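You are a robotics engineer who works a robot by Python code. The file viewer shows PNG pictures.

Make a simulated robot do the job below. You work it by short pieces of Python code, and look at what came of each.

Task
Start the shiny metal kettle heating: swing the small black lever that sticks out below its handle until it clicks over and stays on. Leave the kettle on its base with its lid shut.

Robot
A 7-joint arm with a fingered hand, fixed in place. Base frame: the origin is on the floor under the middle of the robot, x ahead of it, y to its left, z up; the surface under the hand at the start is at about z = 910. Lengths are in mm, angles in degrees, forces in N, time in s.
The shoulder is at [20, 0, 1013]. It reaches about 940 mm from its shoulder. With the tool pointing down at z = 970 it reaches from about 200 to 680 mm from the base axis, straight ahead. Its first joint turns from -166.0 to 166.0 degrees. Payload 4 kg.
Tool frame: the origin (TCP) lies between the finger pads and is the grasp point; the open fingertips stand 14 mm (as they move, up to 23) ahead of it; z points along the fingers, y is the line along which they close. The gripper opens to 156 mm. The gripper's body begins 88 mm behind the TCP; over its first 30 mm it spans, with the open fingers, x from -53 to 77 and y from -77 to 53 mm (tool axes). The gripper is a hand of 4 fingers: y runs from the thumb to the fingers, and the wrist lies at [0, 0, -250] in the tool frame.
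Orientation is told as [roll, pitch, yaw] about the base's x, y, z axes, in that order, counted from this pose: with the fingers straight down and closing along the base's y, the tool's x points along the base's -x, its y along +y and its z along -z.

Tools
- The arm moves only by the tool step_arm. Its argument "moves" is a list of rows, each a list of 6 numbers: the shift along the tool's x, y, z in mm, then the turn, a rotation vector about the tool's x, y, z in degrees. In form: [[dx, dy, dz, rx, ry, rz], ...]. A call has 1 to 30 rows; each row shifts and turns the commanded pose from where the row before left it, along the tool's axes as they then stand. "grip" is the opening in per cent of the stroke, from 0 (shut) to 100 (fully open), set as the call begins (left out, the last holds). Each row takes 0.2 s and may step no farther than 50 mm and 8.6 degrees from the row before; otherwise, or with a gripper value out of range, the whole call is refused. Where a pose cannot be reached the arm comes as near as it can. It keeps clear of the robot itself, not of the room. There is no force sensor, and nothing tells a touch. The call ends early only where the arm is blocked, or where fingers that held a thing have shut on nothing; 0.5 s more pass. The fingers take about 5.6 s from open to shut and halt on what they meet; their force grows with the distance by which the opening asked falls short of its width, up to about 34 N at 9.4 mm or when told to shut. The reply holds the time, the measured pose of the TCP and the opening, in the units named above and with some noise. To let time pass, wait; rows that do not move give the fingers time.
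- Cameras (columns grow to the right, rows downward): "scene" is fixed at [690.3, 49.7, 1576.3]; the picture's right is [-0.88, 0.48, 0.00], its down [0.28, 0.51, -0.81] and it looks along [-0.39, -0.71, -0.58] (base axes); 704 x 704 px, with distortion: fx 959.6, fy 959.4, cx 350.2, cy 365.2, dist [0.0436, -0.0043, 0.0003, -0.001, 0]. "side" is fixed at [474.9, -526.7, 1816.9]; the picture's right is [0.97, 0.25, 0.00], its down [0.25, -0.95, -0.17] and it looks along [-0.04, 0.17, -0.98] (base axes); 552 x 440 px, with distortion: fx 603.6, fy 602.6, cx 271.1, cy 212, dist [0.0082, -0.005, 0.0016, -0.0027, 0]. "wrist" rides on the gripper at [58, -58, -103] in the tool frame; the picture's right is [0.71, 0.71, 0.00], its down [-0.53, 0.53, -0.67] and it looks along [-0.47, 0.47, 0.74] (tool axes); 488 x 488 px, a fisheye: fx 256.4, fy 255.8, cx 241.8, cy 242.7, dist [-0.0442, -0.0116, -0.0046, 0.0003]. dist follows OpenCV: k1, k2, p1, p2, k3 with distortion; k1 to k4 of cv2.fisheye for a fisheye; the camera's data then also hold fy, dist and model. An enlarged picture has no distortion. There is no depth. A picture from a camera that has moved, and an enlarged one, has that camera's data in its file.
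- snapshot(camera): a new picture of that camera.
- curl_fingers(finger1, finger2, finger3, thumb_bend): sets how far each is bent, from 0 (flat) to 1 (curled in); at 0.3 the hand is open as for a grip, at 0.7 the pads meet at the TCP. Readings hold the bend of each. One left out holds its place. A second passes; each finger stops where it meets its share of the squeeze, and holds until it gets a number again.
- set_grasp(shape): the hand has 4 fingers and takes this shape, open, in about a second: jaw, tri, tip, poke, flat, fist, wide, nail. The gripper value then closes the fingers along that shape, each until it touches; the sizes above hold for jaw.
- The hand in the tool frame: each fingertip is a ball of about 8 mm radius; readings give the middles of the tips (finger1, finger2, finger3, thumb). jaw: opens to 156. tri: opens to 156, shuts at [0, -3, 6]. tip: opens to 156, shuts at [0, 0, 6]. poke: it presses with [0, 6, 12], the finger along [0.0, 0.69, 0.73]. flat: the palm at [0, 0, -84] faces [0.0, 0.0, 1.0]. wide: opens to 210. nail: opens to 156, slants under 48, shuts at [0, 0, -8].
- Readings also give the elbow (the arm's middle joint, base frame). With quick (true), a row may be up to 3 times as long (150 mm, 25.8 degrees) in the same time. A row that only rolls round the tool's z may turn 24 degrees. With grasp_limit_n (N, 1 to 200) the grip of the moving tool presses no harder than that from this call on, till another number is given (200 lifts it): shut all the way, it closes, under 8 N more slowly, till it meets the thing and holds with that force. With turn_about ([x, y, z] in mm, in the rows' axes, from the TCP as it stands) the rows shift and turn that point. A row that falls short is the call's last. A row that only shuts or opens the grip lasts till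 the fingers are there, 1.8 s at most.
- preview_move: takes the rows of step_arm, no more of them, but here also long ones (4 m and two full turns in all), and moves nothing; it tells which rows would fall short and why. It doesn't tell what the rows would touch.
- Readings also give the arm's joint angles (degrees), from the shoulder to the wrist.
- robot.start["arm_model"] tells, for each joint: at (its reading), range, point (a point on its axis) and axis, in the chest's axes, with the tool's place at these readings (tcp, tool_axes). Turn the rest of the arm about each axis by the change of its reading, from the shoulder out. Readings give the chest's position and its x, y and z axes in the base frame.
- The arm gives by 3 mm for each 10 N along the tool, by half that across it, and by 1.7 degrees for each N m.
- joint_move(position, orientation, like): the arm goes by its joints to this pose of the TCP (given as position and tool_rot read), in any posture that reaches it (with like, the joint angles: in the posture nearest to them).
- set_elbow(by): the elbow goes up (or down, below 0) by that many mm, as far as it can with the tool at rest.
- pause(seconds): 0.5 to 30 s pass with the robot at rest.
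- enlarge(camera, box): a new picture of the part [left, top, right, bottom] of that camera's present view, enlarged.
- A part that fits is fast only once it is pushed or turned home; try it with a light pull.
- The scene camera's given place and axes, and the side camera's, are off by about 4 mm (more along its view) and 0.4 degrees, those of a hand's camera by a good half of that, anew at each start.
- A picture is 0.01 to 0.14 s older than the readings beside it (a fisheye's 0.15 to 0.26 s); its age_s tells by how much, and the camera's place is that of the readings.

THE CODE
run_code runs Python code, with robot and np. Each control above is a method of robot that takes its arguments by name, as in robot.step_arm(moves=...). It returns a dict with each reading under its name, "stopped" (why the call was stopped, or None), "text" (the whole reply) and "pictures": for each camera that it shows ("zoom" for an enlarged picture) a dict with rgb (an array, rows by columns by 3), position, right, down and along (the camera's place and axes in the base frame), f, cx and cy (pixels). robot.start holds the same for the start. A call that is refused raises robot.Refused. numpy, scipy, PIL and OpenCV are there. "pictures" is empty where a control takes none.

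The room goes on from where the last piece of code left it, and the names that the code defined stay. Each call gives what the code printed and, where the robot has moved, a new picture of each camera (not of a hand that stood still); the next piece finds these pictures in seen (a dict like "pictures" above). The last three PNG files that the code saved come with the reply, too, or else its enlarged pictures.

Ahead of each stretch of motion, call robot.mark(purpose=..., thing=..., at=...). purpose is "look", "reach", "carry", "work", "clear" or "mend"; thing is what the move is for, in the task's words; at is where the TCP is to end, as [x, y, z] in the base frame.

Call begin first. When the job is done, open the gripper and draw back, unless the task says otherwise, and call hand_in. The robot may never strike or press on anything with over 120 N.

Request:
begin()

```text
The code runs in /workdir/runs/start0.
time: 0.0
position: [323.5, -306.4, 1172.1]
tool_rot: [0.0, -0.1, -0.1]
finger_gap: 155.7
shape: jaw
bend: [0.3, 0.3, 0.3, 0.3]
fingertips: [[85.8, 0.0, 5.9], [-0.1, 86.1, 6.5], [-86.8, -0.4, 6.1], [0.4, -86.1, 5.1]]
joint angles: [-74.0, -34.4, -81.3, 75.0, 144.2, -107.1, 72.5]
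elbow: [8.5, -183.4, 1287.5]
chest position: [0.6, 0.1, 1014.1]
chest axes: [[1.0, -0.0004, 0.0], [0.0004, 1.0, 0.0], [0.0, 0.0, 1.0]]
at 0 s; pictures: scene, wrist, side
```

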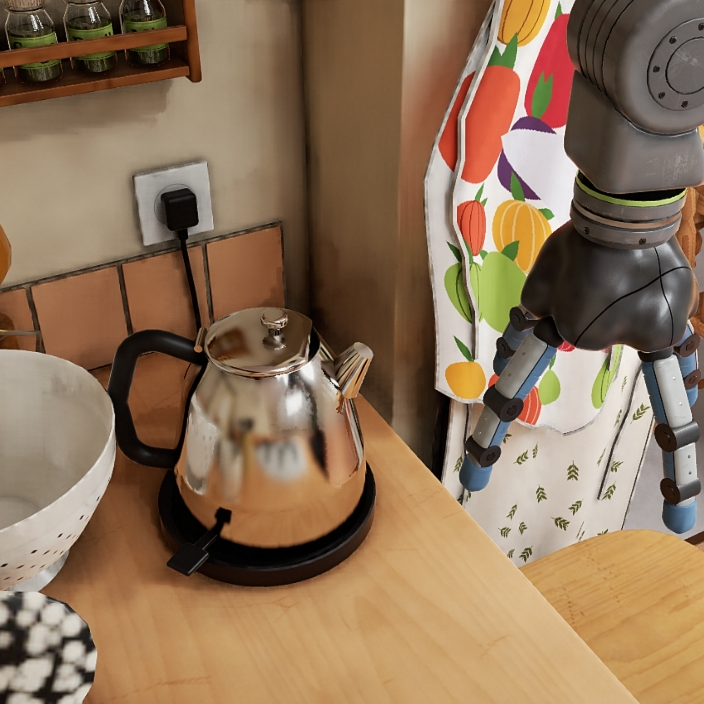

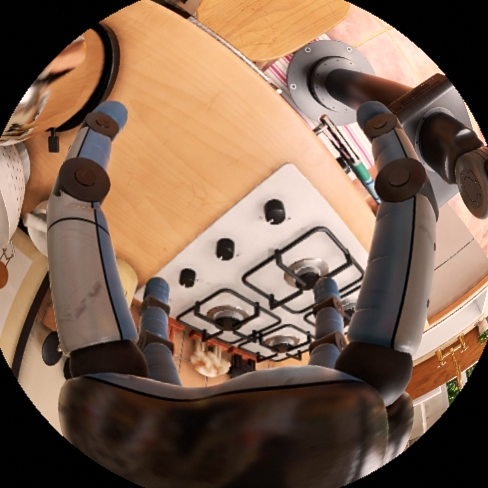

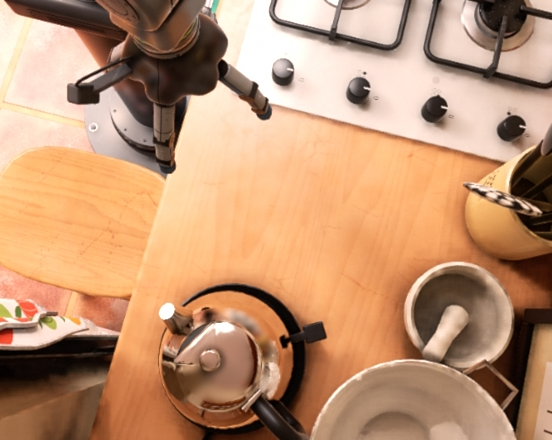

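```python
print(robot.start.keys())
print(robot.start['arm_model'])
for k,v in robot.start['pictures'].items():
    print(k,{a:b for a,b in v.items() if a!='rgb'})
z1=robot.enlarge(camera='scene',box=[140,480,260,600])
z2=robot.enlarge(camera='side',box=[260,295,350,385])
z3=robot.enlarge(camera='scene',box=[80,280,400,600])
for z in (z1,z2,z3):
    print(z['text']); print({a:b for a,b in z['pictures']['zoom'].items() if a!='rgb'}, z['pictures']['zoom']['rgb'].shape)
```

```text
dict_keys(['stopped', 'text', 'time', 'position', 'tool_rot', 'finger_gap', 'shape', 'bend', 'fingertips', 'joint angles', 'elbow', 'chest position', 'chest axes', 'pictures', 'arm_model'])
{'at': [-73.96, -34.39, -81.31, 75.03, 144.21, -107.11, 72.51], 'range': [[-164.0, 164.0], [-84.0, 118.0], [-147.0, 147.0], [2.0, 147.0], [-164.0, 164.0], [-115.0, 55.0], [-172.0, 172.0]], 'point': [[20.0, 0.0, -164.7], [20.0, 0.0, 0.0], [4.8, -53.0, 80.6], [5.9, -182.5, 271.9], [96.9, -234.2, 335.3], [322.6, -305.7, 408.5], [322.7, -305.7, 338.5]], 'axis': [[0.0, 0.0, -1.0], [-0.9611, 0.2763, 0.0], [-0.1561, -0.5429, 0.8252], [0.0802, 0.8257, 0.5584], [0.9107, -0.2883, 0.2956], [-0.3019, -0.9533, 0.0003], [0.0014, -0.0007, -1.0]], 'slides': [False, False, False, False, False, False, False], 'tcp': [322.9, -305.8, 158.2], 'tool_axes': [[-1.0, 0.0015, -0.0014], [0.0015, 1.0, -0.0007], [0.0014, -0.0007, -1.0]]}
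scene {'position': array([ 690.3,   49.7, 1576.3]), 'right': array([-0.8761,  0.4821,  0.    ]), 'down': array([ 0.2808,  0.5102, -0.813 ]), 'along': array([-0.392 , -0.7122, -0.5823]), 'f': 959.6, 'cx': 350.2, 'cy': 365.2, 'fy': 959.4, 'dist': array([ 0.0436, -0.0043,  0.0003, -0.001 ,  0.    ]), 'model': 'radial', 'age_s': 0.061}
wrist {'position': array([ 264.6, -364.4, 1273.6]), 'right': array([-0.7061,  0.7081, -0.002 ]), 'down': array([0.5254, 0.5258, 0.669 ]), 'along': array([ 0.4747,  0.4713, -0.7433]), 'f': 256.4, 'cx': 241.8, 'cy': 242.7, 'fy': 255.8, 'dist': array([-0.0442, -0.0116, -0.0046,  0.0003]), 'model': 'fisheye', 'age_s': 0.218}
side {'position': array([ 474.9, -526.7, 1816.9]), 'right': array([0.9672, 0.2542, 0.    ]), 'down': array([ 0.2503, -0.9526, -0.173 ]), 'along': array([-0.044 ,  0.1673, -0.9849]), 'f': 603.6, 'cx': 271.1, 'cy': 212.0, 'fy': 602.6, 'dist': array([ 0.0082, -0.005 ,  0.0016, -0.0027,  0.    ]), 'model': 'radial', 'age_s': 0.076}
5.89 times; it has an f, cx and cy of its own
{'position': array([ 690.3,   49.7, 1576.3]), 'right': array([-0.8761,  0.4821,  0.    ]), 'down': array([ 0.2808,  0.5102, -0.813 ]), 'along': array([-0.392 , -0.7122, -0.5823]), 'f': 5647.5, 'cx': 1232.5, 'cy': -673.5, 'age_s': 0.061} (704, 704, 3)
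4.92 times; it has an f, cx and cy of its own
{'position': array([ 474.9, -526.7, 1816.9]), 'right': array([0.9672, 0.2542, 0.    ]), 'down': array([ 0.2503, -0.9526, -0.173 ]), 'along': array([-0.044 ,  0.1673, -0.9849]), 'f': 2970.8, 'cx': 108.9, 'cy': -408.7, 'age_s': 0.076} (443, 552, 3)
2.20 times; it has an f, cx and cy of its own
{'position': array([ 690.3,   49.7, 1576.3]), 'right': array([-0.8761,  0.4821,  0.    ]), 'down': array([ 0.2808,  0.5102, -0.813 ]), 'along': array([-0.392 , -0.7122, -0.5823]), 'f': 2115.1, 'cx': 593.4, 'cy': 187.7, 'age_s': 0.061} (704, 704, 3)
at 0 s; pictures: 002_zoom.png, 003_zoom.png, 004_zoom.png
```

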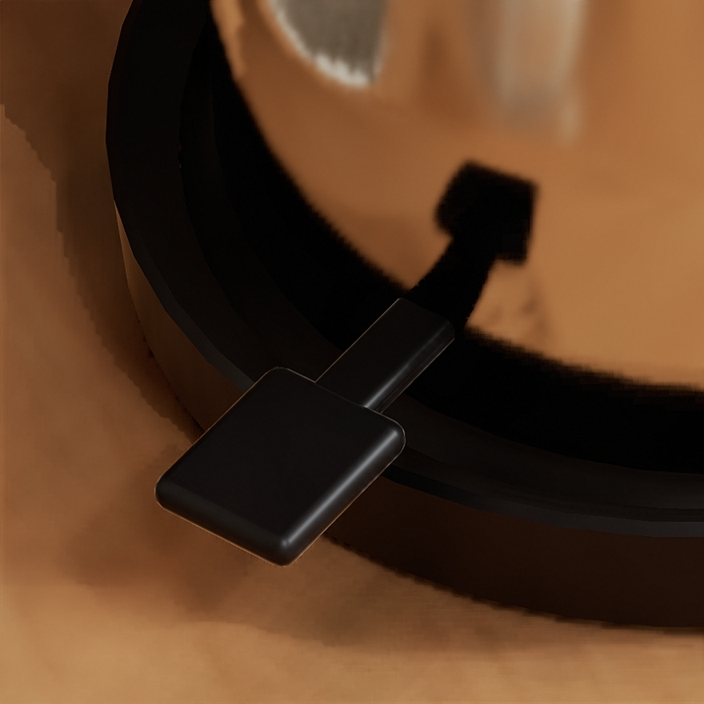

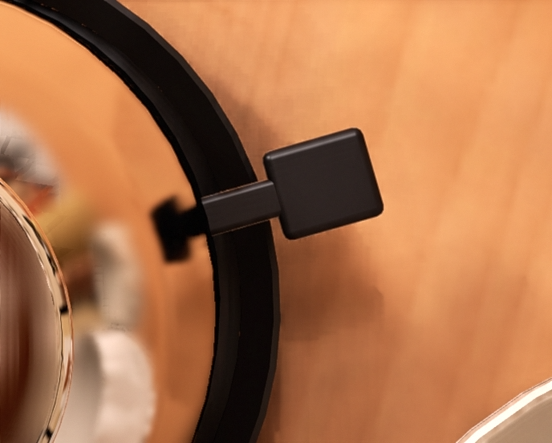

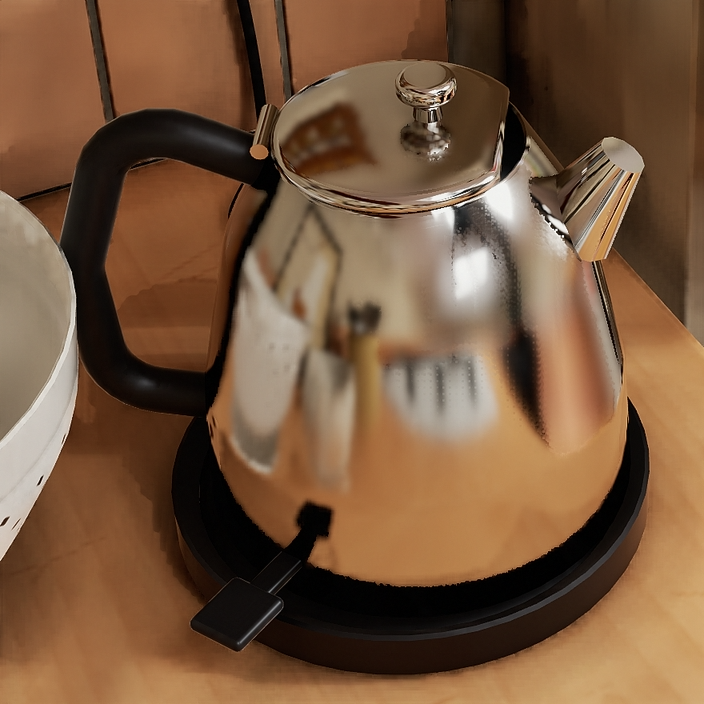

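```python
import cv2
def ray(c,u,v):
    if 'dist' in c:
        K=np.array([[c['f'],0,c['cx']],[0,c['fy'],c['cy']],[0,0,1]])
        p=np.array([[[u,v]]],float)
        if c['model']=='fisheye': x,y=cv2.fisheye.undistortPoints(p,K,np.array(c['dist']))[0,0]
        else: x,y=cv2.undistortPoints(p,K,np.array(c['dist']))[0,0]
    else: x,y=(u-c['cx'])/c['f'],(v-c['cy'])/c['f']
    d=c['along']+x*c['right']+y*c['down']
    return np.array(c['position']),d/np.linalg.norm(d)
def tri(*rs):
    A=np.zeros((3,3));b=np.zeros(3)
    for o,d in rs:
        M=np.eye(3)-np.outer(d,d);A+=M;b+=M@o
    p=np.linalg.solve(A,b)
    return p,[round(float(np.linalg.norm(np.cross(p-o,d))),1) for o,d in rs]
def onz(r,z):
    o,d=r;return o+d*(z-o[2])/d[2]
np.set_printoptions(precision=1,suppress=True)
c1=z1['pictures']['zoom'];c2=z2['pictures']['zoom'];c3=z3['pictures']['zoom']
S=robot.start['pictures']['scene'];T=robot.start['pictures']['side'];W=robot.start['pictures']['wrist']
for n,a,b in [('A',(279,365),(288,240)),('B',(408,428),(264,153)),('C',(287,552),(358,127)),('D',(154,487),(384,212)),('s1',(401,298),(211,234)),('s2',(450,322),(202,198)),('s3',(317,380),(280,216)),('s4',(367,406),(271,180))]:
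    print(n,*tri(ray(c1,*a),ray(c2,*b)))
print('knob',*tri(ray(c3,426,76),ray(T,210,360)))
print('spout',*tri(ray(c3,622,155),ray(T,167,311)))
print('paddle w',*tri(ray(c1,282,458),ray(c2,323,183),ray(W,54,144)))
z4=robot.enlarge(camera='side',box=[130,230,552,440])
z5=robot.enlarge(camera='wrist',box=[10,60,130,180])
z6=robot.enlarge(camera='scene',box=[0,300,400,704])
```

```text
A [ 529.8 -547.   953.8] [3.5, 3.5]
B [ 517.5 -525.2  954.1] [3.2, 3.2]
C [ 541.8 -511.4  953.7] [3.1, 3.1]
D [ 554.6 -532.6  953.9] [3.2, 3.2]
s1 [ 508.4 -550.9  954. ] [3.4, 3.4]
s2 [ 503.7 -541.9  954.5] [3.1, 3.1]
s3 [ 526.  -541.1  954.1] [3.5, 3.5]
s4 [ 521.3 -532.   954.4] [3.2, 3.2]
knob [ 418.3 -586.1 1135.9] [3.7, 3.7]
spout [ 351.9 -548.4 1099.4] [3.3, 3.3]
paddle w [ 535.5 -528.4  950.3] [3.5, 4.1, 3.4]
at 0 s; pictures: 005_zoom.png, 006_zoom.png, 007_zoom.png
```

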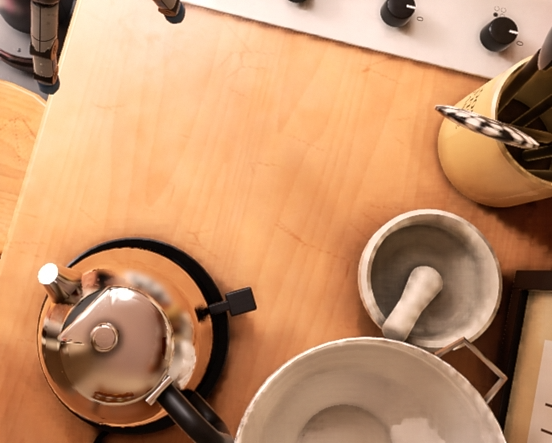

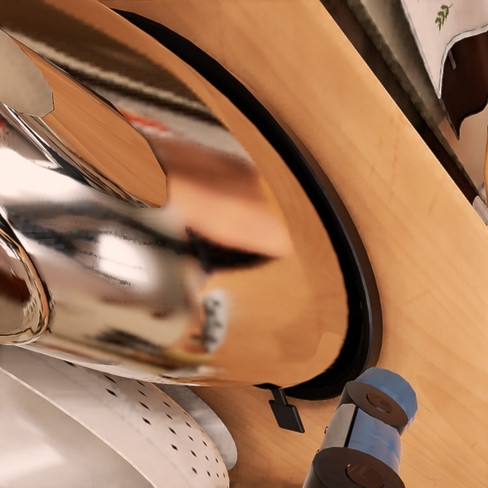

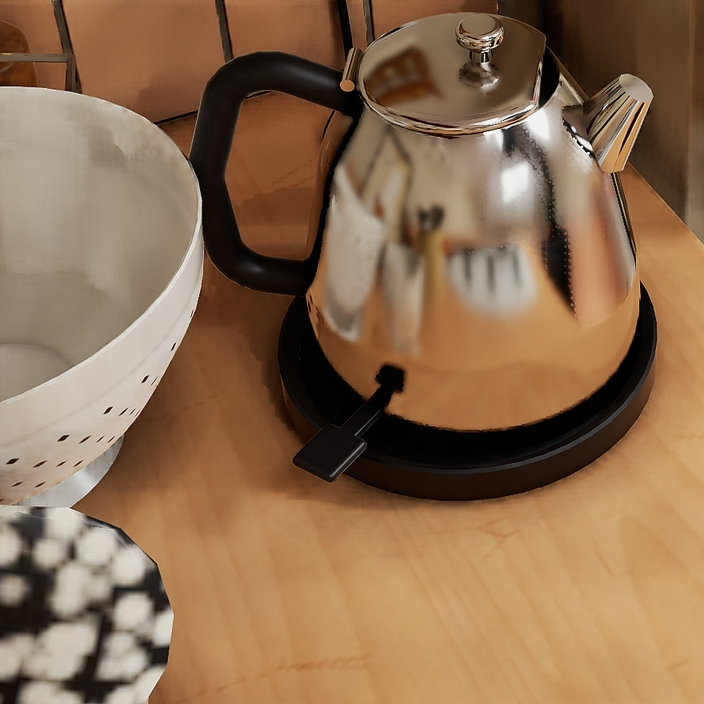

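```python
from scipy.optimize import least_squares
c4=z4['pictures']['zoom'];c5=z5['pictures']['zoom'];c6=z6['pictures']['zoom']
def fitc(obs,x0):
    def f(p):
        return [np.linalg.norm(onz(ray(c,u,v),p[2])[:2]-p[:2])-p[3] for c,u,v in obs]
    r=least_squares(f,x0);return r.x,r.fun
col=[(c4,*p) for p in [(235,441),(252,397),(290,360),(330,342),(365,338),(410,344),(460,372),(490,405),(504,440)]]+[(c6,*p) for p in [(5,87),(80,93),(140,116),(185,157),(201,205),(190,265),(150,322),(80,367),(5,398)]]
print('colander',*fitc(col,[640,-650,1050,130]))
base=[(c2,*p) for p in [(150,25),(200,80),(237,135),(273,225),(280,300),(276,370),(262,440)]]+[(c4,*p) for p in [(70,263),(100,244),(135,238),(170,245),(200,265)]]+[(c3,*p) for p in [(172,490),(180,440),(185,540),(290,625),(350,638),(420,640),(490,628),(560,597),(620,545),(648,480),(640,420)]]
print('base',*fitc(base,[425,-590,935,108]))
print('paddle w',*tri(ray(c1,282,458),ray(c2,323,183),ray(c5,287,416)))
print('paddle sw',*tri(ray(c1,282,458),ray(c5,287,416)))
print('paddle tw',*tri(ray(c2,323,183),ray(c5,287,416)))
print('hinge',*tri(ray(c3,259,151),ray(c4,170,379)))
for z in (910,980,1000):print('mortar',z,onz(ray(c4,430,279),z),onz(ray(c4,359,279),z))
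print('utensil',*tri(ray(S,95,655),ray(T,465,185)))
for z in (1100,1150,1200,1250):print('utensil',z,onz(ray(T,465,185),z),onz(ray(S,95,655),z))
print('edge',[onz(ray(T,*p),910) for p in [(92,438),(130,300),(165,180)]],[onz(ray(S,*p),910) for p in [(360,395),(520,570),(640,702)]])
```

```text
colander [ 684.6 -660.2 1053.   133.1] [-5.3 -2.  -2.1 -1.8 -1.9 -0.   1.2  2.2 -0.7 -1.6  1.1  1.2  1.6  2.4
  4.4  5.4  0.3 -4.3]
base [ 432.3 -592.2  935.4  104.6] [ 0.1  0.2  1.2  2.8  2.7  3.2  4.6 -4.1 -3.5 -3.1 -1.8 -0.4 -3.8 -2.7
 -3.8 -1.7 -1.4 -0.4  0.9  1.5  2.6  3.2  3.6]
paddle w [ 535.5 -528.8  950.8] [3.2, 3.8, 2.5]
paddle sw [ 532.7 -526.3  953.3] [1.4, 1.4]
paddle tw [ 539.8 -530.   943.3] [0.2, 0.2]
hinge [ 480.8 -608.  1108.6] [3.5, 3.5]
mortar 910 [ 743.4 -451.8  910. ] [ 665.7 -472.3  910. ]
mortar 980 [ 722.7 -457.6  980. ] [ 650.9 -476.5  980. ]
mortar 1000 [ 716.8 -459.3 1000. ] [ 646.7 -477.7 1000. ]
utensil [ 651.7 -321.2 1131.5] [2.9, 2.9]
utensil 1100 [ 662.8 -312.5 1100. ] [ 646.1 -346.1 1100. ]
utensil 1150 [ 649.7 -327.4 1150. ] [ 650.7 -304.6 1150. ]
utensil 1200 [ 636.6 -342.3 1200. ] [ 655.3 -263.  1200. ]
utensil 1250 [ 623.5 -357.3 1250. ] [ 660.  -221.5 1250. ]
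edge [array([ 271.1, -754. ,  910. ]), array([ 265.8, -554.2,  910. ]), array([ 263.9, -365.6,  910. ])] [array([ 260.1, -708.6,  910. ]), array([ 260.8, -407.8,  910. ]), array([ 261.5, -250.8,  910. ])]
at 0 s; pictures: none, as the robot has not moved
```

```python
robot.mark(purpose='reach',thing='small black lever of the kettle',at=[540,-522,985])
r=robot.set_grasp(shape='poke');print(r['text'])
z7=robot.enlarge(camera='scene',box=[424,200,704,560])
z8=robot.enlarge(camera='side',box=[50,0,290,190])
```

```text
time: 1.6
position: [323.6, -306.2, 1172.2]
tool_rot: [0.0, -0.1, -0.1]
finger_gap: 0.1
shape: poke
bend: [0.77, 0.76, 0.77, 0.92]
fingertips: [[20.8, 0.2, -30.0], [0.1, 22.2, -28.1], [-21.1, -0.3, -31.0], [-0.2, 1.6, 5.0]]
joint angles: [-74.0, -34.4, -81.3, 75.0, 144.2, -107.1, 72.5]
elbow: [8.5, -183.4, 1287.5]
chest position: [0.6, 0.1, 1014.1]
chest axes: [[1.0, 0.0, 0.0], [0.0, 1.0, 0.0], [0.0, 0.0, 1.0]]
at 2 s; pictures: scene, wrist, side, 009_zoom.png, 010_zoom.png
```

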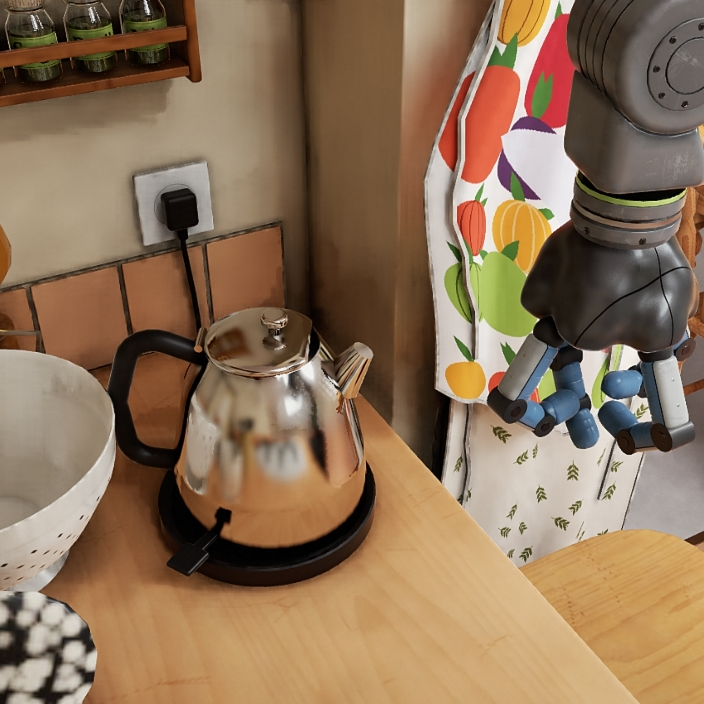

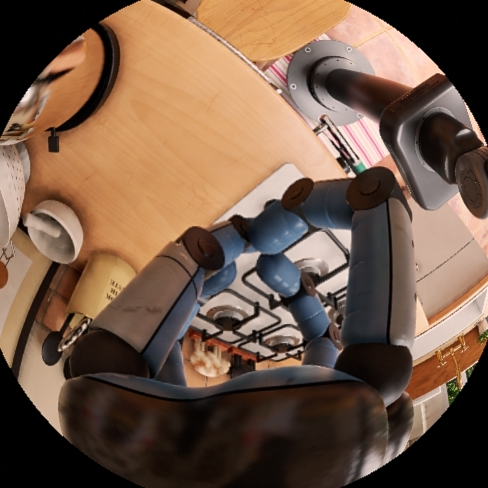

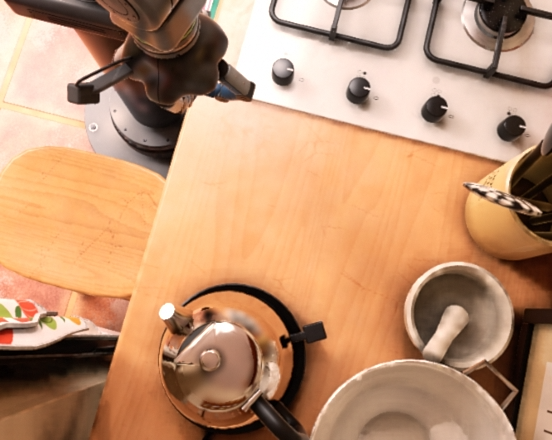

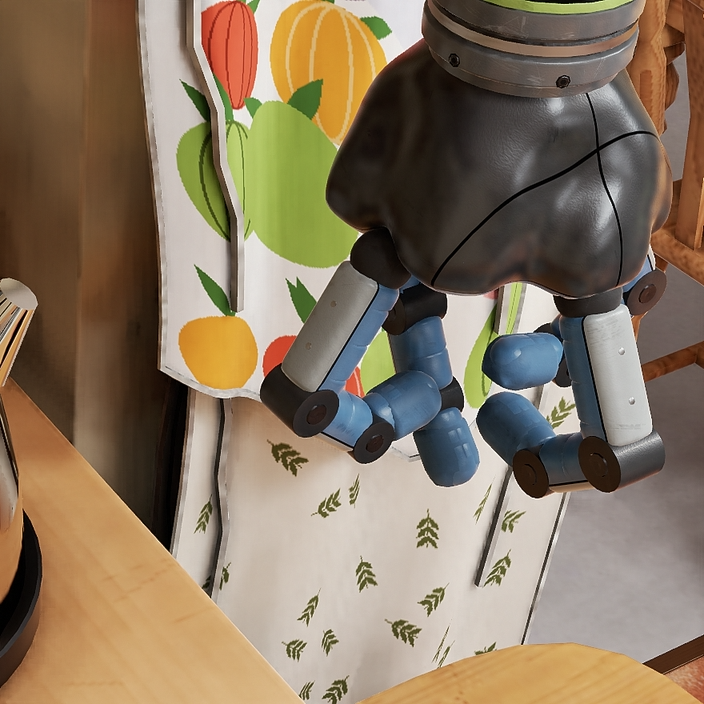

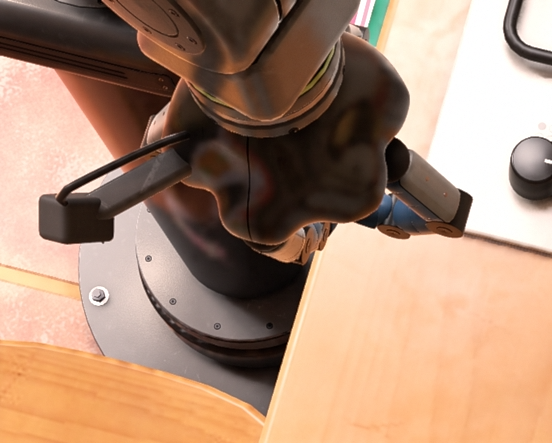

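```python
from scipy.spatial.transform import Rotation as Rot, Slerp
R0=np.diag([-1.,1,-1])
def RM(rpy): return Rot.from_euler('xyz',rpy,degrees=True).as_matrix()@R0
def RPY(R): return Rot.from_matrix(R@R0.T).as_euler('xyz',degrees=True)
def proj(c,p):
    d=np.array(p)-c['position'];q=np.array([d@c['right'],d@c['down'],d@c['along']])
    if 'dist' in c:
        K=np.array([[c['f'],0,c['cx']],[0,c['fy'],c['cy']],[0,0,1]])
        fn=cv2.fisheye.projectPoints if c['model']=='fisheye' else cv2.projectPoints
        return fn(q.reshape(1,1,3),np.zeros(3),np.zeros(3),K,np.array(c['dist']))[0].ravel()
    return np.array([c['cx']+c['f']*q[0]/q[2],c['cy']+c['f']*q[1]/q[2]])
c7=z7['pictures']['zoom'];c8=z8['pictures']['zoom']
P=np.array(r['position']);R=RM(r['tool_rot'])
for t in r['fingertips']: print(t,proj(c7,P+R@t))
def onp(rr,ax,val):
    o,d=rr;return o+d*(val-o[ax])/d[ax]
for n,p in [('mcp',(380,258)),('pip',(298,400)),('dip',(360,432))]: print(n,R.T@(onp(ray(c7,*p),1,P[1])-P))
for n,p in [('pip2',(622,459)),('dip2',(548,468)),('th pip',(412,310)),('th dip',(432,398)),('th tip',(455,460))]: print(n,R.T@(onp(ray(c7,*p),0,P[0])-P))
print(tri(ray(c7,298,400),ray(c8,455,212)))
```

```text
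[20.8, 0.2, -30.0] [499.4 365. ]
[0.1, 22.2, -28.1] [494.9 424.6]
[-21.1, -0.3, -31.0] [398.7 399. ]
[-0.2, 1.6, 5.0] [437.8 468.1]
mcp [-38.1   0.1 -91.2]
pip [-63.2   0.1 -46.6]
dip [-35.8   0.1 -23.3]
pip2 [  0.   72.6 -50.7]
dip2 [  0.   46.8 -28.3]
th pip [ -0.1 -22.4 -45.4]
th dip [ -0.   -6.7 -19.2]
th tip [ 0.   8.4 -3.4]
(array([ 390.2, -305.8, 1219.7]), [2.6, 2.6])
at 2 s; pictures: none, as the robot has not moved
```

```python
def seg(a,b,rad,n=5): return [(*(np.array(a)+(np.array(b)-np.array(a))*t),rad) for t in np.linspace(0,1,n)]
H=[]
for d in [(1,0),(0,1),(-1,0)]:
    f=lambda q,z:(d[0]*q,d[1]*q,z)
    H+=seg(f(42,-92),f(68,-45),13)+seg(f(68,-45),f(41,-22),12,3)+seg(f(41,-22),f(21,-30),10,3)
H+=seg((0,-42,-92),(0,-30,-43),13)+seg((0,-30,-43),(0,-15,-13),11,3)
for a in np.arange(0,360,45): 
    for z in(-105,-125): H.append((38*np.cos(np.radians(a)),38*np.sin(np.radians(a)),z,22))
H+=seg((0,0,-150),(0,0,-190),42,3)+seg((0,0,-210),(0,0,-260),60,3)
H+=seg((60,-60,-106),(72,-72,-124),19,3)+seg((30,-30,-130),(60,-60,-120),10,4)
H=np.array(H)
KC=np.array([430.,-591])
def revd(p,c,prof):
    rr=np.linalg.norm(p[:,:2]-c,axis=1);prof=np.array(prof,float)
    zs=np.linspace(prof[0,0],prof[-1,0],60);Rs=np.interp(zs,prof[:,0],prof[:,1])
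    return np.min(np.hypot(np.maximum(rr[:,None]-Rs,0),p[:,2:3]-zs),axis=1)
hd=np.array([np.cos(np.radians(-30)),np.sin(np.radians(-30))])
OS=np.array(seg((*(KC+60*hd),1095),(*(KC+125*hd),1105),14)+seg((*(KC+135*hd),1100),(*(KC+135*hd),1000),14,8)+seg((*(KC+135*hd),1000),(*(KC+85*hd),985),14)+seg((354,-549,1097),(370,-557,1050),16)+seg((665,-322,1128),(740,-330,1100),40)+[(770,-300,1000,75)])
def clear(P,R):
    p=P+H[:,:3]@R.T;rad=H[:,3]
    return dict(kettle=(revd(p,KC,[(910,106),(935,106),(936,90),(980,90),(1040,76),(1100,56),(1115,52),(1120,15),(1138,15)])-rad).min(),
      col=(revd(p,np.array([686,-661.]),[(910,70),(940,80),(980,115),(1020,130),(1055,136)])-rad).min(),
      mortar=(revd(p,np.array([720,-458.]),[(910,60),(1000,75)])-rad).min(),
      other=(np.linalg.norm(p[:,None]-OS[None,:,:3],axis=2)-OS[:,3]-rad[:,None]).min(),
      top=(p[:,2]-910-rad).min())
TIP=np.array([0,1.,5.5])
ld=np.array([np.cos(np.radians(30)),np.sin(np.radians(30)),0])
pad=np.array([538.5,-529.5,949])
def att(az,t,yaw):
    ax=np.array([-np.sin(np.radians(az)),np.cos(np.radians(az)),0])
    return Rot.from_rotvec(ax*np.radians(t)).as_matrix()@RM([0,0,yaw])
res=[]
for az in range(30,151,10):
  for t in range(0,51,5):
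    for yaw in range(-90,91,10):
        R=att(az,t,yaw);m={}
        for dz in(-12,10,40):
            c=clear(pad+[0,0,dz]-R@TIP,R)
            for k in c:m[k]=min(m.get(k,1e9),c[k])
        fd=R@[0,.69,.73]
        res.append((min(m['kettle'],m['col'],m['mortar'],m['other']),az,t,yaw,round(np.degrees(np.arccos(-fd[2]/np.linalg.norm(fd)))),{k:round(v) for k,v in m.items()}))
res.sort(key=lambda x:-x[0])
for x in res[:25]:print(x)
print()
for x in [x for x in res if x[4]<=25][:15]:print(x)
```

```text
(np.float64(15.179589833292383), 70, 30, -90, 42, {'kettle': 15, 'col': 19, 'mortar': 31, 'other': 23, 'top': 20})
(np.float64(14.796369696931261), 70, 25, -90, 41, {'kettle': 15, 'col': 17, 'mortar': 33, 'other': 44, 'top': 24})
(np.float64(14.12730073240061), 90, 45, -60, 41, {'kettle': 14, 'col': 23, 'mortar': 36, 'other': 29, 'top': 8})
(np.float64(14.104203670027829), 80, 35, -80, 43, {'kettle': 14, 'col': 20, 'mortar': 30, 'other': 19, 'top': 16})
(np.float64(13.92985478272562), 90, 50, -60, 43, {'kettle': 14, 'col': 27, 'mortar': 36, 'other': 27, 'top': 2})
(np.float64(13.343730057736057), 80, 30, -90, 46, {'kettle': 13, 'col': 25, 'mortar': 33, 'other': 35, 'top': 19})
(np.float64(13.335952021732247), 80, 35, -90, 48, {'kettle': 13, 'col': 29, 'mortar': 31, 'other': 19, 'top': 14})
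(np.float64(13.276593862859851), 80, 30, -80, 42, {'kettle': 13, 'col': 16, 'mortar': 31, 'other': 35, 'top': 20})
(np.float64(13.07899203639679), 90, 45, -50, 34, {'kettle': 13, 'col': 19, 'mortar': 43, 'other': 29, 'top': 13})
(np.float64(13.042497645862252), 60, 30, -90, 37, {'kettle': 17, 'col': 13, 'mortar': 30, 'other': 18, 'top': 21})
(np.float64(12.839873450786452), 90, 40, -70, 45, {'kettle': 13, 'col': 23, 'mortar': 34, 'other': 33, 'top': 12})
(np.float64(12.826570926940295), 90, 40, -50, 33, {'kettle': 13, 'col': 14, 'mortar': 42, 'other': 33, 'top': 16})
(np.float64(12.817845557002443), 90, 50, -50, 36, {'kettle': 13, 'col': 23, 'mortar': 43, 'other': 27, 'top': 7})
(np.float64(12.756490851949145), 80, 25, -90, 45, {'kettle': 13, 'col': 22, 'mortar': 34, 'other': 51, 'top': 23})
(np.float64(12.592576033850467), 90, 45, -70, 47, {'kettle': 13, 'col': 28, 'mortar': 33, 'other': 29, 'top': 5})
(np.float64(12.390679323396117), 80, 35, -20, 10, {'kettle': 12, 'col': 12, 'mortar': 42, 'other': 19, 'top': 15})
(np.float64(12.288399208997664), 90, 40, -60, 39, {'kettle': 12, 'col': 18, 'mortar': 37, 'other': 33, 'top': 14})
(np.float64(12.275011413008517), 90, 50, -70, 50, {'kettle': 12, 'col': 32, 'mortar': 32, 'other': 28, 'top': -2})
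(np.float64(12.01528432334679), 60, 25, -90, 37, {'kettle': 16, 'col': 12, 'mortar': 32, 'other': 41, 'top': 25})
(np.float64(11.927831272012618), 80, 35, -70, 38, {'kettle': 15, 'col': 12, 'mortar': 31, 'other': 19, 'top': 17})
(np.float64(11.906335269712432), 90, 35, -80, 48, {'kettle': 12, 'col': 26, 'mortar': 33, 'other': 42, 'top': 14})
(np.float64(11.87569361817399), 70, 20, -90, 40, {'kettle': 12, 'col': 15, 'mortar': 35, 'other': 44, 'top': 28})
(np.float64(11.606038704735816), 90, 40, -80, 51, {'kettle': 12, 'col': 30, 'mortar': 32, 'other': 33, 'top': 10})
(np.float64(11.426709715734777), 60, 20, -90, 37, {'kettle': 14, 'col': 11, 'mortar': 34, 'other': 44, 'top': 29})
(np.float64(11.42185306052328), 90, 30, -90, 51, {'kettle': 11, 'col': 30, 'mortar': 36, 'other': 53, 'top': 18})

(np.float64(12.390679323396117), 80, 35, -20, 10, {'kettle': 12, 'col': 12, 'mortar': 42, 'other': 19, 'top': 15})
(np.float64(8.768267831571606), 60, 30, -10, 18, {'kettle': 9, 'col': 11, 'mortar': 31, 'other': 18, 'top': 20})
(np.float64(7.916591980493635), 50, 30, -10, 22, {'kettle': 10, 'col': 8, 'mortar': 24, 'other': 21, 'top': 21})
(np.float64(7.394528070340304), 90, 35, -30, 21, {'kettle': 7, 'col': 11, 'mortar': 52, 'other': 41, 'top': 18})
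(np.float64(7.28208029532016), 80, 35, -10, 8, {'kettle': 7, 'col': 20, 'mortar': 35, 'other': 19, 'top': 15})
(np.float64(7.047111556578624), 90, 45, -10, 7, {'kettle': 7, 'col': 32, 'mortar': 35, 'other': 28, 'top': 3})
(np.float64(7.042682403844687), 90, 35, -20, 15, {'kettle': 7, 'col': 16, 'mortar': 46, 'other': 41, 'top': 16})
(np.float64(6.864828921181566), 70, 30, -10, 15, {'kettle': 7, 'col': 14, 'mortar': 35, 'other': 23, 'top': 19})
(np.float64(6.521761198551289), 80, 35, -30, 15, {'kettle': 12, 'col': 7, 'mortar': 41, 'other': 19, 'top': 16})
(np.float64(6.347624031123381), 90, 30, -30, 22, {'kettle': 6, 'col': 6, 'mortar': 54, 'other': 53, 'top': 21})
(np.float64(6.1525073712691665), 80, 40, -40, 20, {'kettle': 13, 'col': 7, 'mortar': 37, 'other': 6, 'top': 14})
(np.float64(6.055796947799848), 80, 40, -30, 14, {'kettle': 11, 'col': 10, 'mortar': 38, 'other': 6, 'top': 12})
(np.float64(5.986531921580145), 50, 25, -10, 24, {'kettle': 6, 'col': 6, 'mortar': 32, 'other': 43, 'top': 25})
(np.float64(5.958555723060183), 90, 40, -20, 14, {'kettle': 6, 'col': 20, 'mortar': 44, 'other': 33, 'top': 12})
(np.float64(5.950964594833405), 90, 40, -10, 7, {'kettle': 6, 'col': 28, 'mortar': 37, 'other': 33, 'top': 10})
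at 2 s; pictures: none, as the robot has not moved
```

```python
from PIL import Image, ImageDraw
def corr(c):
    c=dict(c);c['position']=np.array(c['position'])-2.5*c['right']+1.3*c['down']
    Q=Rot.from_rotvec(-c['down']*0.003-c['right']*0.0017).as_matrix()
    for k in('right','down','along'):c[k]=Q@c[k]
    return c
for t in r['fingertips']: print(t,proj(corr(c7),P+RM(r['tool_rot'])@t))
print('paddle',*tri(ray(corr(c1),282,458),ray(c2,323,183),ray(c5,287,416)))
print('paddle',*tri(ray(corr(c1),282,458),ray(c2,323,183)))
print('knob',*tri(ray(corr(c3),426,76),ray(c4,104,337)))
cc=lambda L:[(corr(c) if c['position'][0]>600 else c,u,v) for c,u,v in L]
print('colander',*fitc(cc(col),[640,-650,1050,130]))
print('base',*fitc(cc(base),[425,-590,935,108]))
def overlay(c,items,name):
    im=Image.fromarray(c['rgb']);d=ImageDraw.Draw(im)
    for ctr,prof,colr in items:
        for z,rad in prof:
            d.line([tuple(proj(c,(ctr[0]+rad*np.cos(a),ctr[1]+rad*np.sin(a),z))) for a in np.linspace(0,2*np.pi,60)],fill=colr)
    im.save(name)
items=[((432,-591),[(910,104),(932,104),(950,88),(980,88),(1010,82),(1040,74),(1070,65),(1100,54)],'cyan'),((686,-661),[(910,70),(940,75),(980,108),(1020,126),(1050,134)],'red')]
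overlay(corr(c6),items,'a.png');overlay(c4,items,'b.png');overlay(c5,items,'c.png')
```

```text
[20.8, 0.2, -30.0] [513.  357.9]
[0.1, 22.2, -28.1] [508.7 417.4]
[-21.1, -0.3, -31.0] [412.4 391.8]
[-0.2, 1.6, 5.0] [451.1 461.1]
paddle [ 538.1 -529.9  947.6] [1.8, 1.2, 2.1]
paddle [ 538.6 -530.   950.3] [0.6, 0.6]
knob [ 420.3 -587.1 1133.1] [0.9, 0.9]
colander [ 685.8 -657.4 1052.7  130.4] [-1.6  0.6 -0.6 -1.1 -1.8 -0.3  0.8  2.1 -0.5 -0.6  0.7 -0.2 -0.5  0.2
  2.5  4.2 -0.1 -3.8]
base [ 434.8 -594.   931.8  105. ] [ 0.3 -0.2  0.3  1.2  0.5  0.8  1.9 -1.  -0.6 -1.  -0.6 -0.4 -1.4 -0.4
 -1.5 -0.3 -0.6 -0.2  0.5  0.4  0.8  0.8  0.8]
at 2 s; pictures: a.png, b.png, c.png
```

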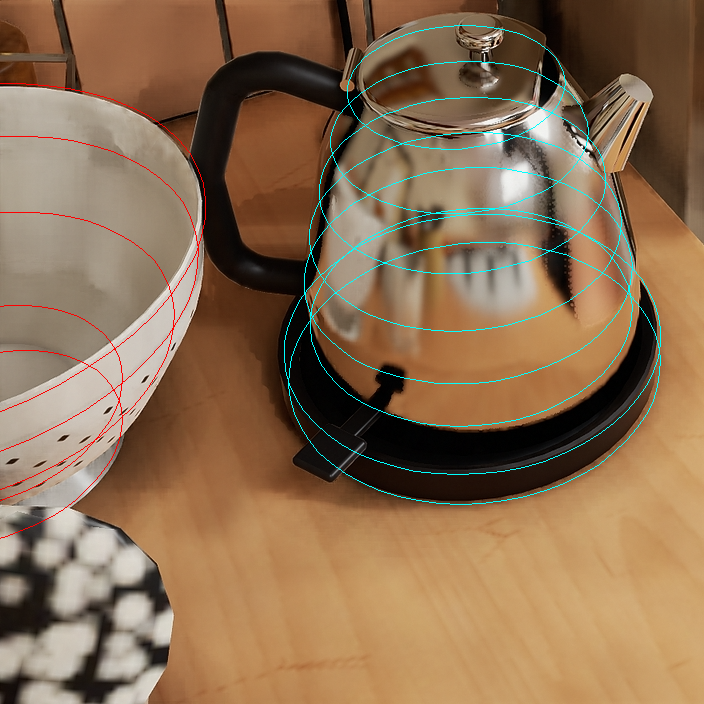

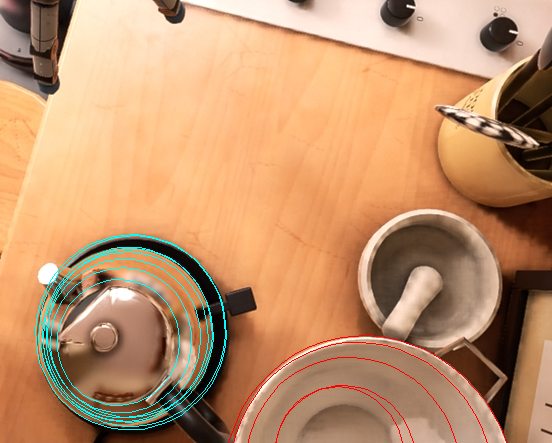

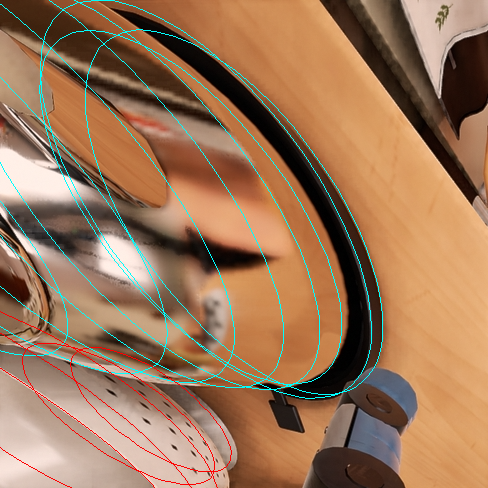

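```python
KC=np.array([433.5,-592])
def clear(P,R):
    p=P+H[:,:3]@R.T;rad=H[:,3]
    return dict(kettle=(revd(p,KC,[(910,105),(932,105),(933,88),(980,88),(1010,83),(1040,75),(1070,65),(1100,54),(1115,52),(1120,28),(1138,28)])-rad).min(),
      col=(revd(p,np.array([686,-658.]),[(910,66),(930,68),(950,88),(980,108),(1020,124),(1053,131)])-rad).min(),
      mortar=(revd(p,np.array([722,-458.]),[(910,60),(990,74)])-rad).min(),
      other=(np.linalg.norm(p[:,None]-OS[None,:,:3],axis=2)-OS[:,3]-rad[:,None]).min(),
      top=(p[:,2]-910-rad).min())
pad=np.array([538.5,-530,949.5]);pp=pad+2*ld
res=[]
for az in range(30,131,10):
  for t in range(10,46,5):
    for yaw in range(-180,21,10):
        R=att(az,t,yaw);m={}
        for dz in(-10,20):
            c=clear(pp+[0,0,dz]-R@TIP,R)
            for k in c:m[k]=min(m.get(k,1e9),c[k])
        fd=R@[0,.69,.73]
        res.append((round(min(m['kettle'],m['col'],m['mortar'],m['other']-10,m['top']+5),1),az,t,yaw,round(np.degrees(np.arccos(-fd[2]/np.linalg.norm(fd)))),{k:round(v) for k,v in m.items()}))
res.sort(key=lambda x:-x[0])
for x in res[:15]:print(x)
print()
for x in [x for x in res if x[4]<=30][:15]:print(x)
```

```text
(np.float64(17.0), 90, 40, -80, 51, {'kettle': 17, 'col': 30, 'mortar': 34, 'other': 32, 'top': 12})
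(np.float64(16.8), 70, 25, -90, 41, {'kettle': 17, 'col': 20, 'mortar': 35, 'other': 44, 'top': 26})
(np.float64(16.8), 80, 30, -90, 46, {'kettle': 17, 'col': 26, 'mortar': 35, 'other': 34, 'top': 21})
(np.float64(16.4), 90, 40, -90, 56, {'kettle': 16, 'col': 39, 'mortar': 35, 'other': 32, 'top': 11})
(np.float64(15.9), 90, 45, -60, 41, {'kettle': 17, 'col': 23, 'mortar': 38, 'other': 27, 'top': 11})
(np.float64(15.8), 60, 25, -90, 37, {'kettle': 19, 'col': 16, 'mortar': 34, 'other': 40, 'top': 28})
(np.float64(15.6), 90, 35, -90, 53, {'kettle': 16, 'col': 35, 'mortar': 36, 'other': 40, 'top': 17})
(np.float64(15.5), 60, 20, -90, 37, {'kettle': 15, 'col': 16, 'mortar': 37, 'other': 46, 'top': 31})
(np.float64(15.4), 80, 30, -80, 42, {'kettle': 15, 'col': 17, 'mortar': 33, 'other': 35, 'top': 22})
(np.float64(15.3), 90, 45, -50, 34, {'kettle': 15, 'col': 21, 'mortar': 45, 'other': 27, 'top': 15})
(np.float64(15.1), 90, 40, -70, 45, {'kettle': 15, 'col': 23, 'mortar': 34, 'other': 32, 'top': 14})
(np.float64(14.7), 80, 25, -90, 45, {'kettle': 15, 'col': 24, 'mortar': 36, 'other': 53, 'top': 25})
(np.float64(14.7), 90, 40, -50, 33, {'kettle': 15, 'col': 16, 'mortar': 44, 'other': 32, 'top': 19})
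(np.float64(14.5), 90, 40, -60, 39, {'kettle': 14, 'col': 18, 'mortar': 38, 'other': 32, 'top': 16})
(np.float64(14.3), 90, 35, -80, 48, {'kettle': 14, 'col': 26, 'mortar': 35, 'other': 40, 'top': 17})

(np.float64(13.2), 90, 35, -30, 21, {'kettle': 13, 'col': 16, 'mortar': 56, 'other': 40, 'top': 20})
(np.float64(12.9), 90, 40, -40, 26, {'kettle': 13, 'col': 17, 'mortar': 53, 'other': 32, 'top': 19})
(np.float64(12.8), 90, 35, -40, 26, {'kettle': 13, 'col': 13, 'mortar': 52, 'other': 40, 'top': 22})
(np.float64(12.3), 90, 40, -20, 14, {'kettle': 12, 'col': 26, 'mortar': 44, 'other': 31, 'top': 14})
(np.float64(12.1), 70, 30, -20, 13, {'kettle': 13, 'col': 12, 'mortar': 43, 'other': 22, 'top': 21})
(np.float64(11.3), 90, 40, -30, 20, {'kettle': 11, 'col': 21, 'mortar': 53, 'other': 32, 'top': 16})
(np.float64(11.3), 90, 45, -40, 28, {'kettle': 11, 'col': 22, 'mortar': 53, 'other': 27, 'top': 15})
(np.float64(10.8), 50, 30, -10, 22, {'kettle': 12, 'col': 14, 'mortar': 31, 'other': 21, 'top': 24})
(np.float64(10.3), 90, 45, -20, 14, {'kettle': 10, 'col': 30, 'mortar': 42, 'other': 27, 'top': 8})
(np.float64(9.7), 90, 35, -20, 15, {'kettle': 10, 'col': 22, 'mortar': 47, 'other': 40, 'top': 18})
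(np.float64(9.4), 90, 45, -30, 21, {'kettle': 9, 'col': 25, 'mortar': 51, 'other': 27, 'top': 11})
(np.float64(9.2), 90, 45, -10, 7, {'kettle': 9, 'col': 38, 'mortar': 37, 'other': 27, 'top': 6})
(np.float64(9.2), 100, 35, -30, 26, {'kettle': 9, 'col': 20, 'mortar': 62, 'other': 60, 'top': 22})
(np.float64(9.1), 70, 30, -10, 15, {'kettle': 9, 'col': 21, 'mortar': 37, 'other': 22, 'top': 22})
(np.float64(9.0), 90, 30, -30, 22, {'kettle': 9, 'col': 12, 'mortar': 59, 'other': 52, 'top': 24})
at 2 s; pictures: none, as the robot has not moved
```

```python
res=[]
for az in (78,82,86,90):
  for t in (34,37,40):
    for yaw in range(-50,-9,5):
        R=att(az,t,yaw);m={}
        for off in([0,0,-8],[0,0,8],[1,4,28]):
            c=clear(pp+off-R@TIP,R)
            for k in c:m[k]=min(m.get(k,1e9),c[k])
        fd=R@[0,.69,.73]
        res.append((round(min(m['kettle'],m['col'],m['mortar'],m['other']-5,m['top']+3),1),az,t,yaw,round(np.degrees(np.arccos(-fd[2]/np.linalg.norm(fd)))),{k:round(v) for k,v in m.items()}))
res.sort(key=lambda x:-x[0])
for x in res[:10]:print(x)
def rows(P,R,poses):
    out=[]
    for p,q in poses:
        out.append([*map(float,R.T@(p-P)),*map(float,Rot.from_matrix(R.T@q).as_rotvec(degrees=True))]);P,R=p,q
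    return out
Rg=att(85,38,-25)
P=np.array(r['position']);R=RM(r['tool_rot'])
Pg=pp+[1,4,28]-Rg@TIP
B=[P,np.array([440,-330,1120]),np.array([548,-420,1020]),Pg]
sl=Slerp([0,1],Rot.from_matrix([R,Rg]));N=16;poses=[]
for i in range(1,N+1):
    u=i/N;s=u*u*(3-2*u)
    p=(1-s)**3*B[0]+3*s*(1-s)**2*B[1]+3*s*s*(1-s)*B[2]+s**3*B[3]
    w=min(1,u/0.8);w=w*w*(3-2*w)
    poses.append((p,sl(w).as_matrix()))
    print(p,{k:round(v) for k,v in clear(*poses[-1]).items()})
mv=rows(P,R,poses);print(np.array(mv),RPY(Rg))
print(robot.preview_move(moves=mv)['text'])
```

```text
(np.float64(16.4), 82, 34, -25, 14, {'kettle': 17, 'col': 16, 'mortar': 48, 'other': 26, 'top': 21})
(np.float64(16.3), 86, 37, -25, 15, {'kettle': 16, 'col': 20, 'mortar': 48, 'other': 27, 'top': 19})
(np.float64(16.0), 86, 37, -30, 18, {'kettle': 16, 'col': 17, 'mortar': 53, 'other': 27, 'top': 20})
(np.float64(15.7), 86, 40, -40, 24, {'kettle': 16, 'col': 16, 'mortar': 50, 'other': 21, 'top': 20})
(np.float64(15.6), 90, 40, -45, 30, {'kettle': 16, 'col': 17, 'mortar': 47, 'other': 32, 'top': 22})
(np.float64(15.4), 86, 40, -45, 27, {'kettle': 17, 'col': 15, 'mortar': 45, 'other': 21, 'top': 21})
(np.float64(15.3), 86, 37, -35, 21, {'kettle': 16, 'col': 15, 'mortar': 53, 'other': 27, 'top': 21})
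(np.float64(15.3), 86, 40, -25, 14, {'kettle': 15, 'col': 23, 'mortar': 47, 'other': 21, 'top': 17})
(np.float64(15.1), 86, 40, -50, 30, {'kettle': 17, 'col': 15, 'mortar': 41, 'other': 21, 'top': 22})
(np.float64(15.1), 86, 40, -35, 21, {'kettle': 15, 'col': 18, 'mortar': 51, 'other': 21, 'top': 19})
[ 327.5 -307.  1170.4] {'kettle': 233, 'col': 350, 'mortar': 351, 'other': 215, 'top': 263}
[ 338.5 -309.6 1165.2] {'kettle': 226, 'col': 340, 'mortar': 340, 'other': 211, 'top': 258}
[ 355.5 -314.4 1156.6] {'kettle': 216, 'col': 324, 'mortar': 321, 'other': 200, 'top': 250}
[ 377.1 -322.  1144.7] {'kettle': 203, 'col': 302, 'mortar': 297, 'other': 177, 'top': 238}
[ 401.9 -332.8 1129.5] {'kettle': 188, 'col': 276, 'mortar': 267, 'other': 150, 'top': 220}
[ 428.2 -347.  1111.8] {'kettle': 169, 'col': 245, 'mortar': 234, 'other': 122, 'top': 199}
[ 454.3 -364.5 1092.2] {'kettle': 148, 'col': 212, 'mortar': 199, 'other': 98, 'top': 176}
[ 478.6 -384.8 1071.8] {'kettle': 127, 'col': 178, 'mortar': 164, 'other': 83, 'top': 152}
[ 499.7 -407.2 1051.8] {'kettle': 107, 'col': 144, 'mortar': 131, 'other': 69, 'top': 129}
[ 516.5 -430.6 1033.3] {'kettle': 89, 'col': 113, 'mortar': 103, 'other': 51, 'top': 108}
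[ 528.7 -453.8 1017.3] {'kettle': 72, 'col': 84, 'mortar': 81, 'other': 40, 'top': 90}
[ 536.3 -475.5 1004.2] {'kettle': 57, 'col': 61, 'mortar': 67, 'other': 28, 'top': 76}
[ 540.2 -494.4  994.3] {'kettle': 45, 'col': 43, 'mortar': 59, 'other': 26, 'top': 66}
[ 541.4 -509.2  987.6] {'kettle': 34, 'col': 31, 'mortar': 57, 'other': 27, 'top': 59}
[ 541.3 -518.9  983.7] {'kettle': 25, 'col': 23, 'mortar': 58, 'other': 30, 'top': 55}
[ 541.1 -522.3  982.4] {'kettle': 22, 'col': 21, 'mortar': 58, 'other': 31, 'top': 54}
[[ -3.9  -0.8   1.8   0.7  -0.1   0.4]
 [-11.   -2.4   5.3   1.8  -0.2   1.2]
 [-17.   -3.9   8.9   2.8  -0.4   1.8]
 [-21.8  -5.1  12.8   3.5  -0.5   2.2]
 [-25.2  -5.8  16.9   4.   -0.5   2.6]
 [-27.1  -6.   20.9   4.4  -0.6   2.7]
 [-27.5  -5.7  24.2   4.4  -0.6   2.8]
 [-26.2  -5.2  26.6   4.3  -0.6   2.7]
 [-23.6  -4.7  27.7   4.   -0.5   2.5]
 [-20.   -4.7  27.4   3.4  -0.4   2.1]
 [-15.9  -5.1  25.8   2.6  -0.3   1.6]
 [-11.8  -5.8  23.    1.6  -0.2   1. ]
 [ -8.   -6.3  19.1   0.4  -0.1   0.3]
 [ -4.9  -6.1  14.4   0.    0.    0. ]
 [ -2.5  -4.6   9.    0.    0.    0. ]
 [ -0.8  -1.8   3.1   0.    0.    0. ]] [-36.3 -12.2 -21. ]
every row is in reach
fingertips at the last pose, as now bent (base frame): [[523.0, -496.0, 1001.0], [551.0, -489.0, 991.0], [562.0, -511.0, 1010.0], [541.0, -524.0, 977.0]]
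at 2 s; pictures: scene, wrist, side
```

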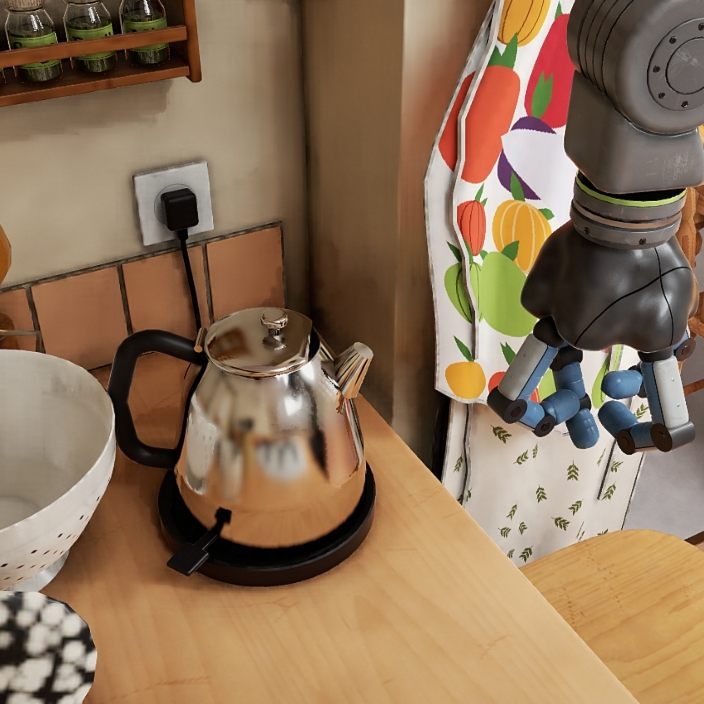

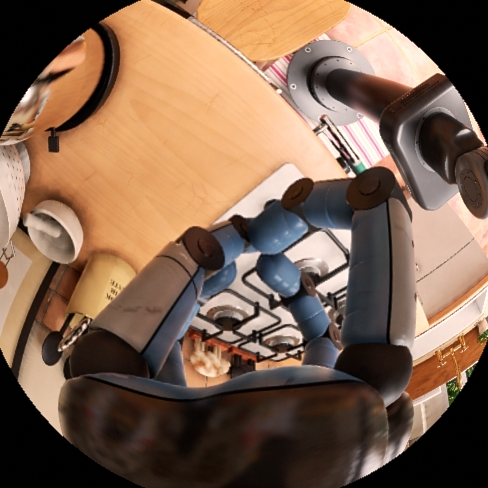

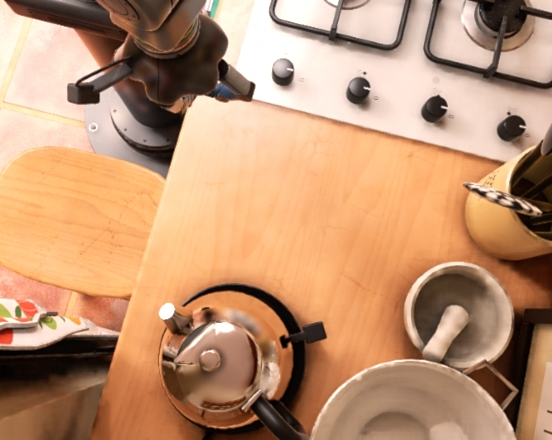

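```python
Rg=att(86,37,-25)
Pg=pp+[1,12,30]-Rg@TIP
B=[P,np.array([440,-335,1120]),np.array([540,-425,1025]),Pg]
sl=Slerp([0,1],Rot.from_matrix([R,Rg]));N=15;poses=[]
for i in range(1,N+1):
    u=i/N;s=u*u*(3-2*u)
    p=(1-s)**3*B[0]+3*s*(1-s)**2*B[1]+3*s*s*(1-s)*B[2]+s**3*B[3]
    w=min(1,u/0.85);w=w*w*(3-2*w)
    poses.append((p,sl(w).as_matrix()))
print(min(min(clear(*q).values()) for q in poses))
robot.mark(purpose='reach',thing='small black lever of the kettle',at=[float(x) for x in Pg])
r=robot.step_arm(moves=rows(P,R,poses));print(r['text']);print(Pg,RPY(Rg))
e1=robot.enlarge(camera='side',box=[230,240,400,400])
e2=robot.enlarge(camera='wrist',box=[130,130,330,330])
```

```text
26.591983681720528
time: 5.2
position: [540.1, -515.1, 984.1]
tool_rot: [-35.2, -12.5, -21.0]
finger_gap: 0.1
shape: poke
bend: [0.76, 0.76, 0.77, 0.9]
fingertips: [[22.3, 0.1, -32.3], [0.2, 22.4, -31.7], [-22.3, 0.2, -32.1], [0.3, 0.1, 6.3]]
joint angles: [-125.1, -60.3, -123.9, 45.3, 97.9, -81.4, 98.9]
elbow: [214.2, -223.1, 1157.2]
joints allow a turn about the tool's z of: [70.0, -270.0]
chest position: [0.6, 0.1, 1014.1]
chest axes: [[1.0, 0.0, 0.0], [0.0, 1.0, 0.0], [0.0, 0.0, 1.0]]
[ 541.1 -514.4  984.5] [-35.1 -12.5 -21. ]
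at 5 s; pictures: scene, wrist, side, 015_zoom.png, 016_zoom.png
```

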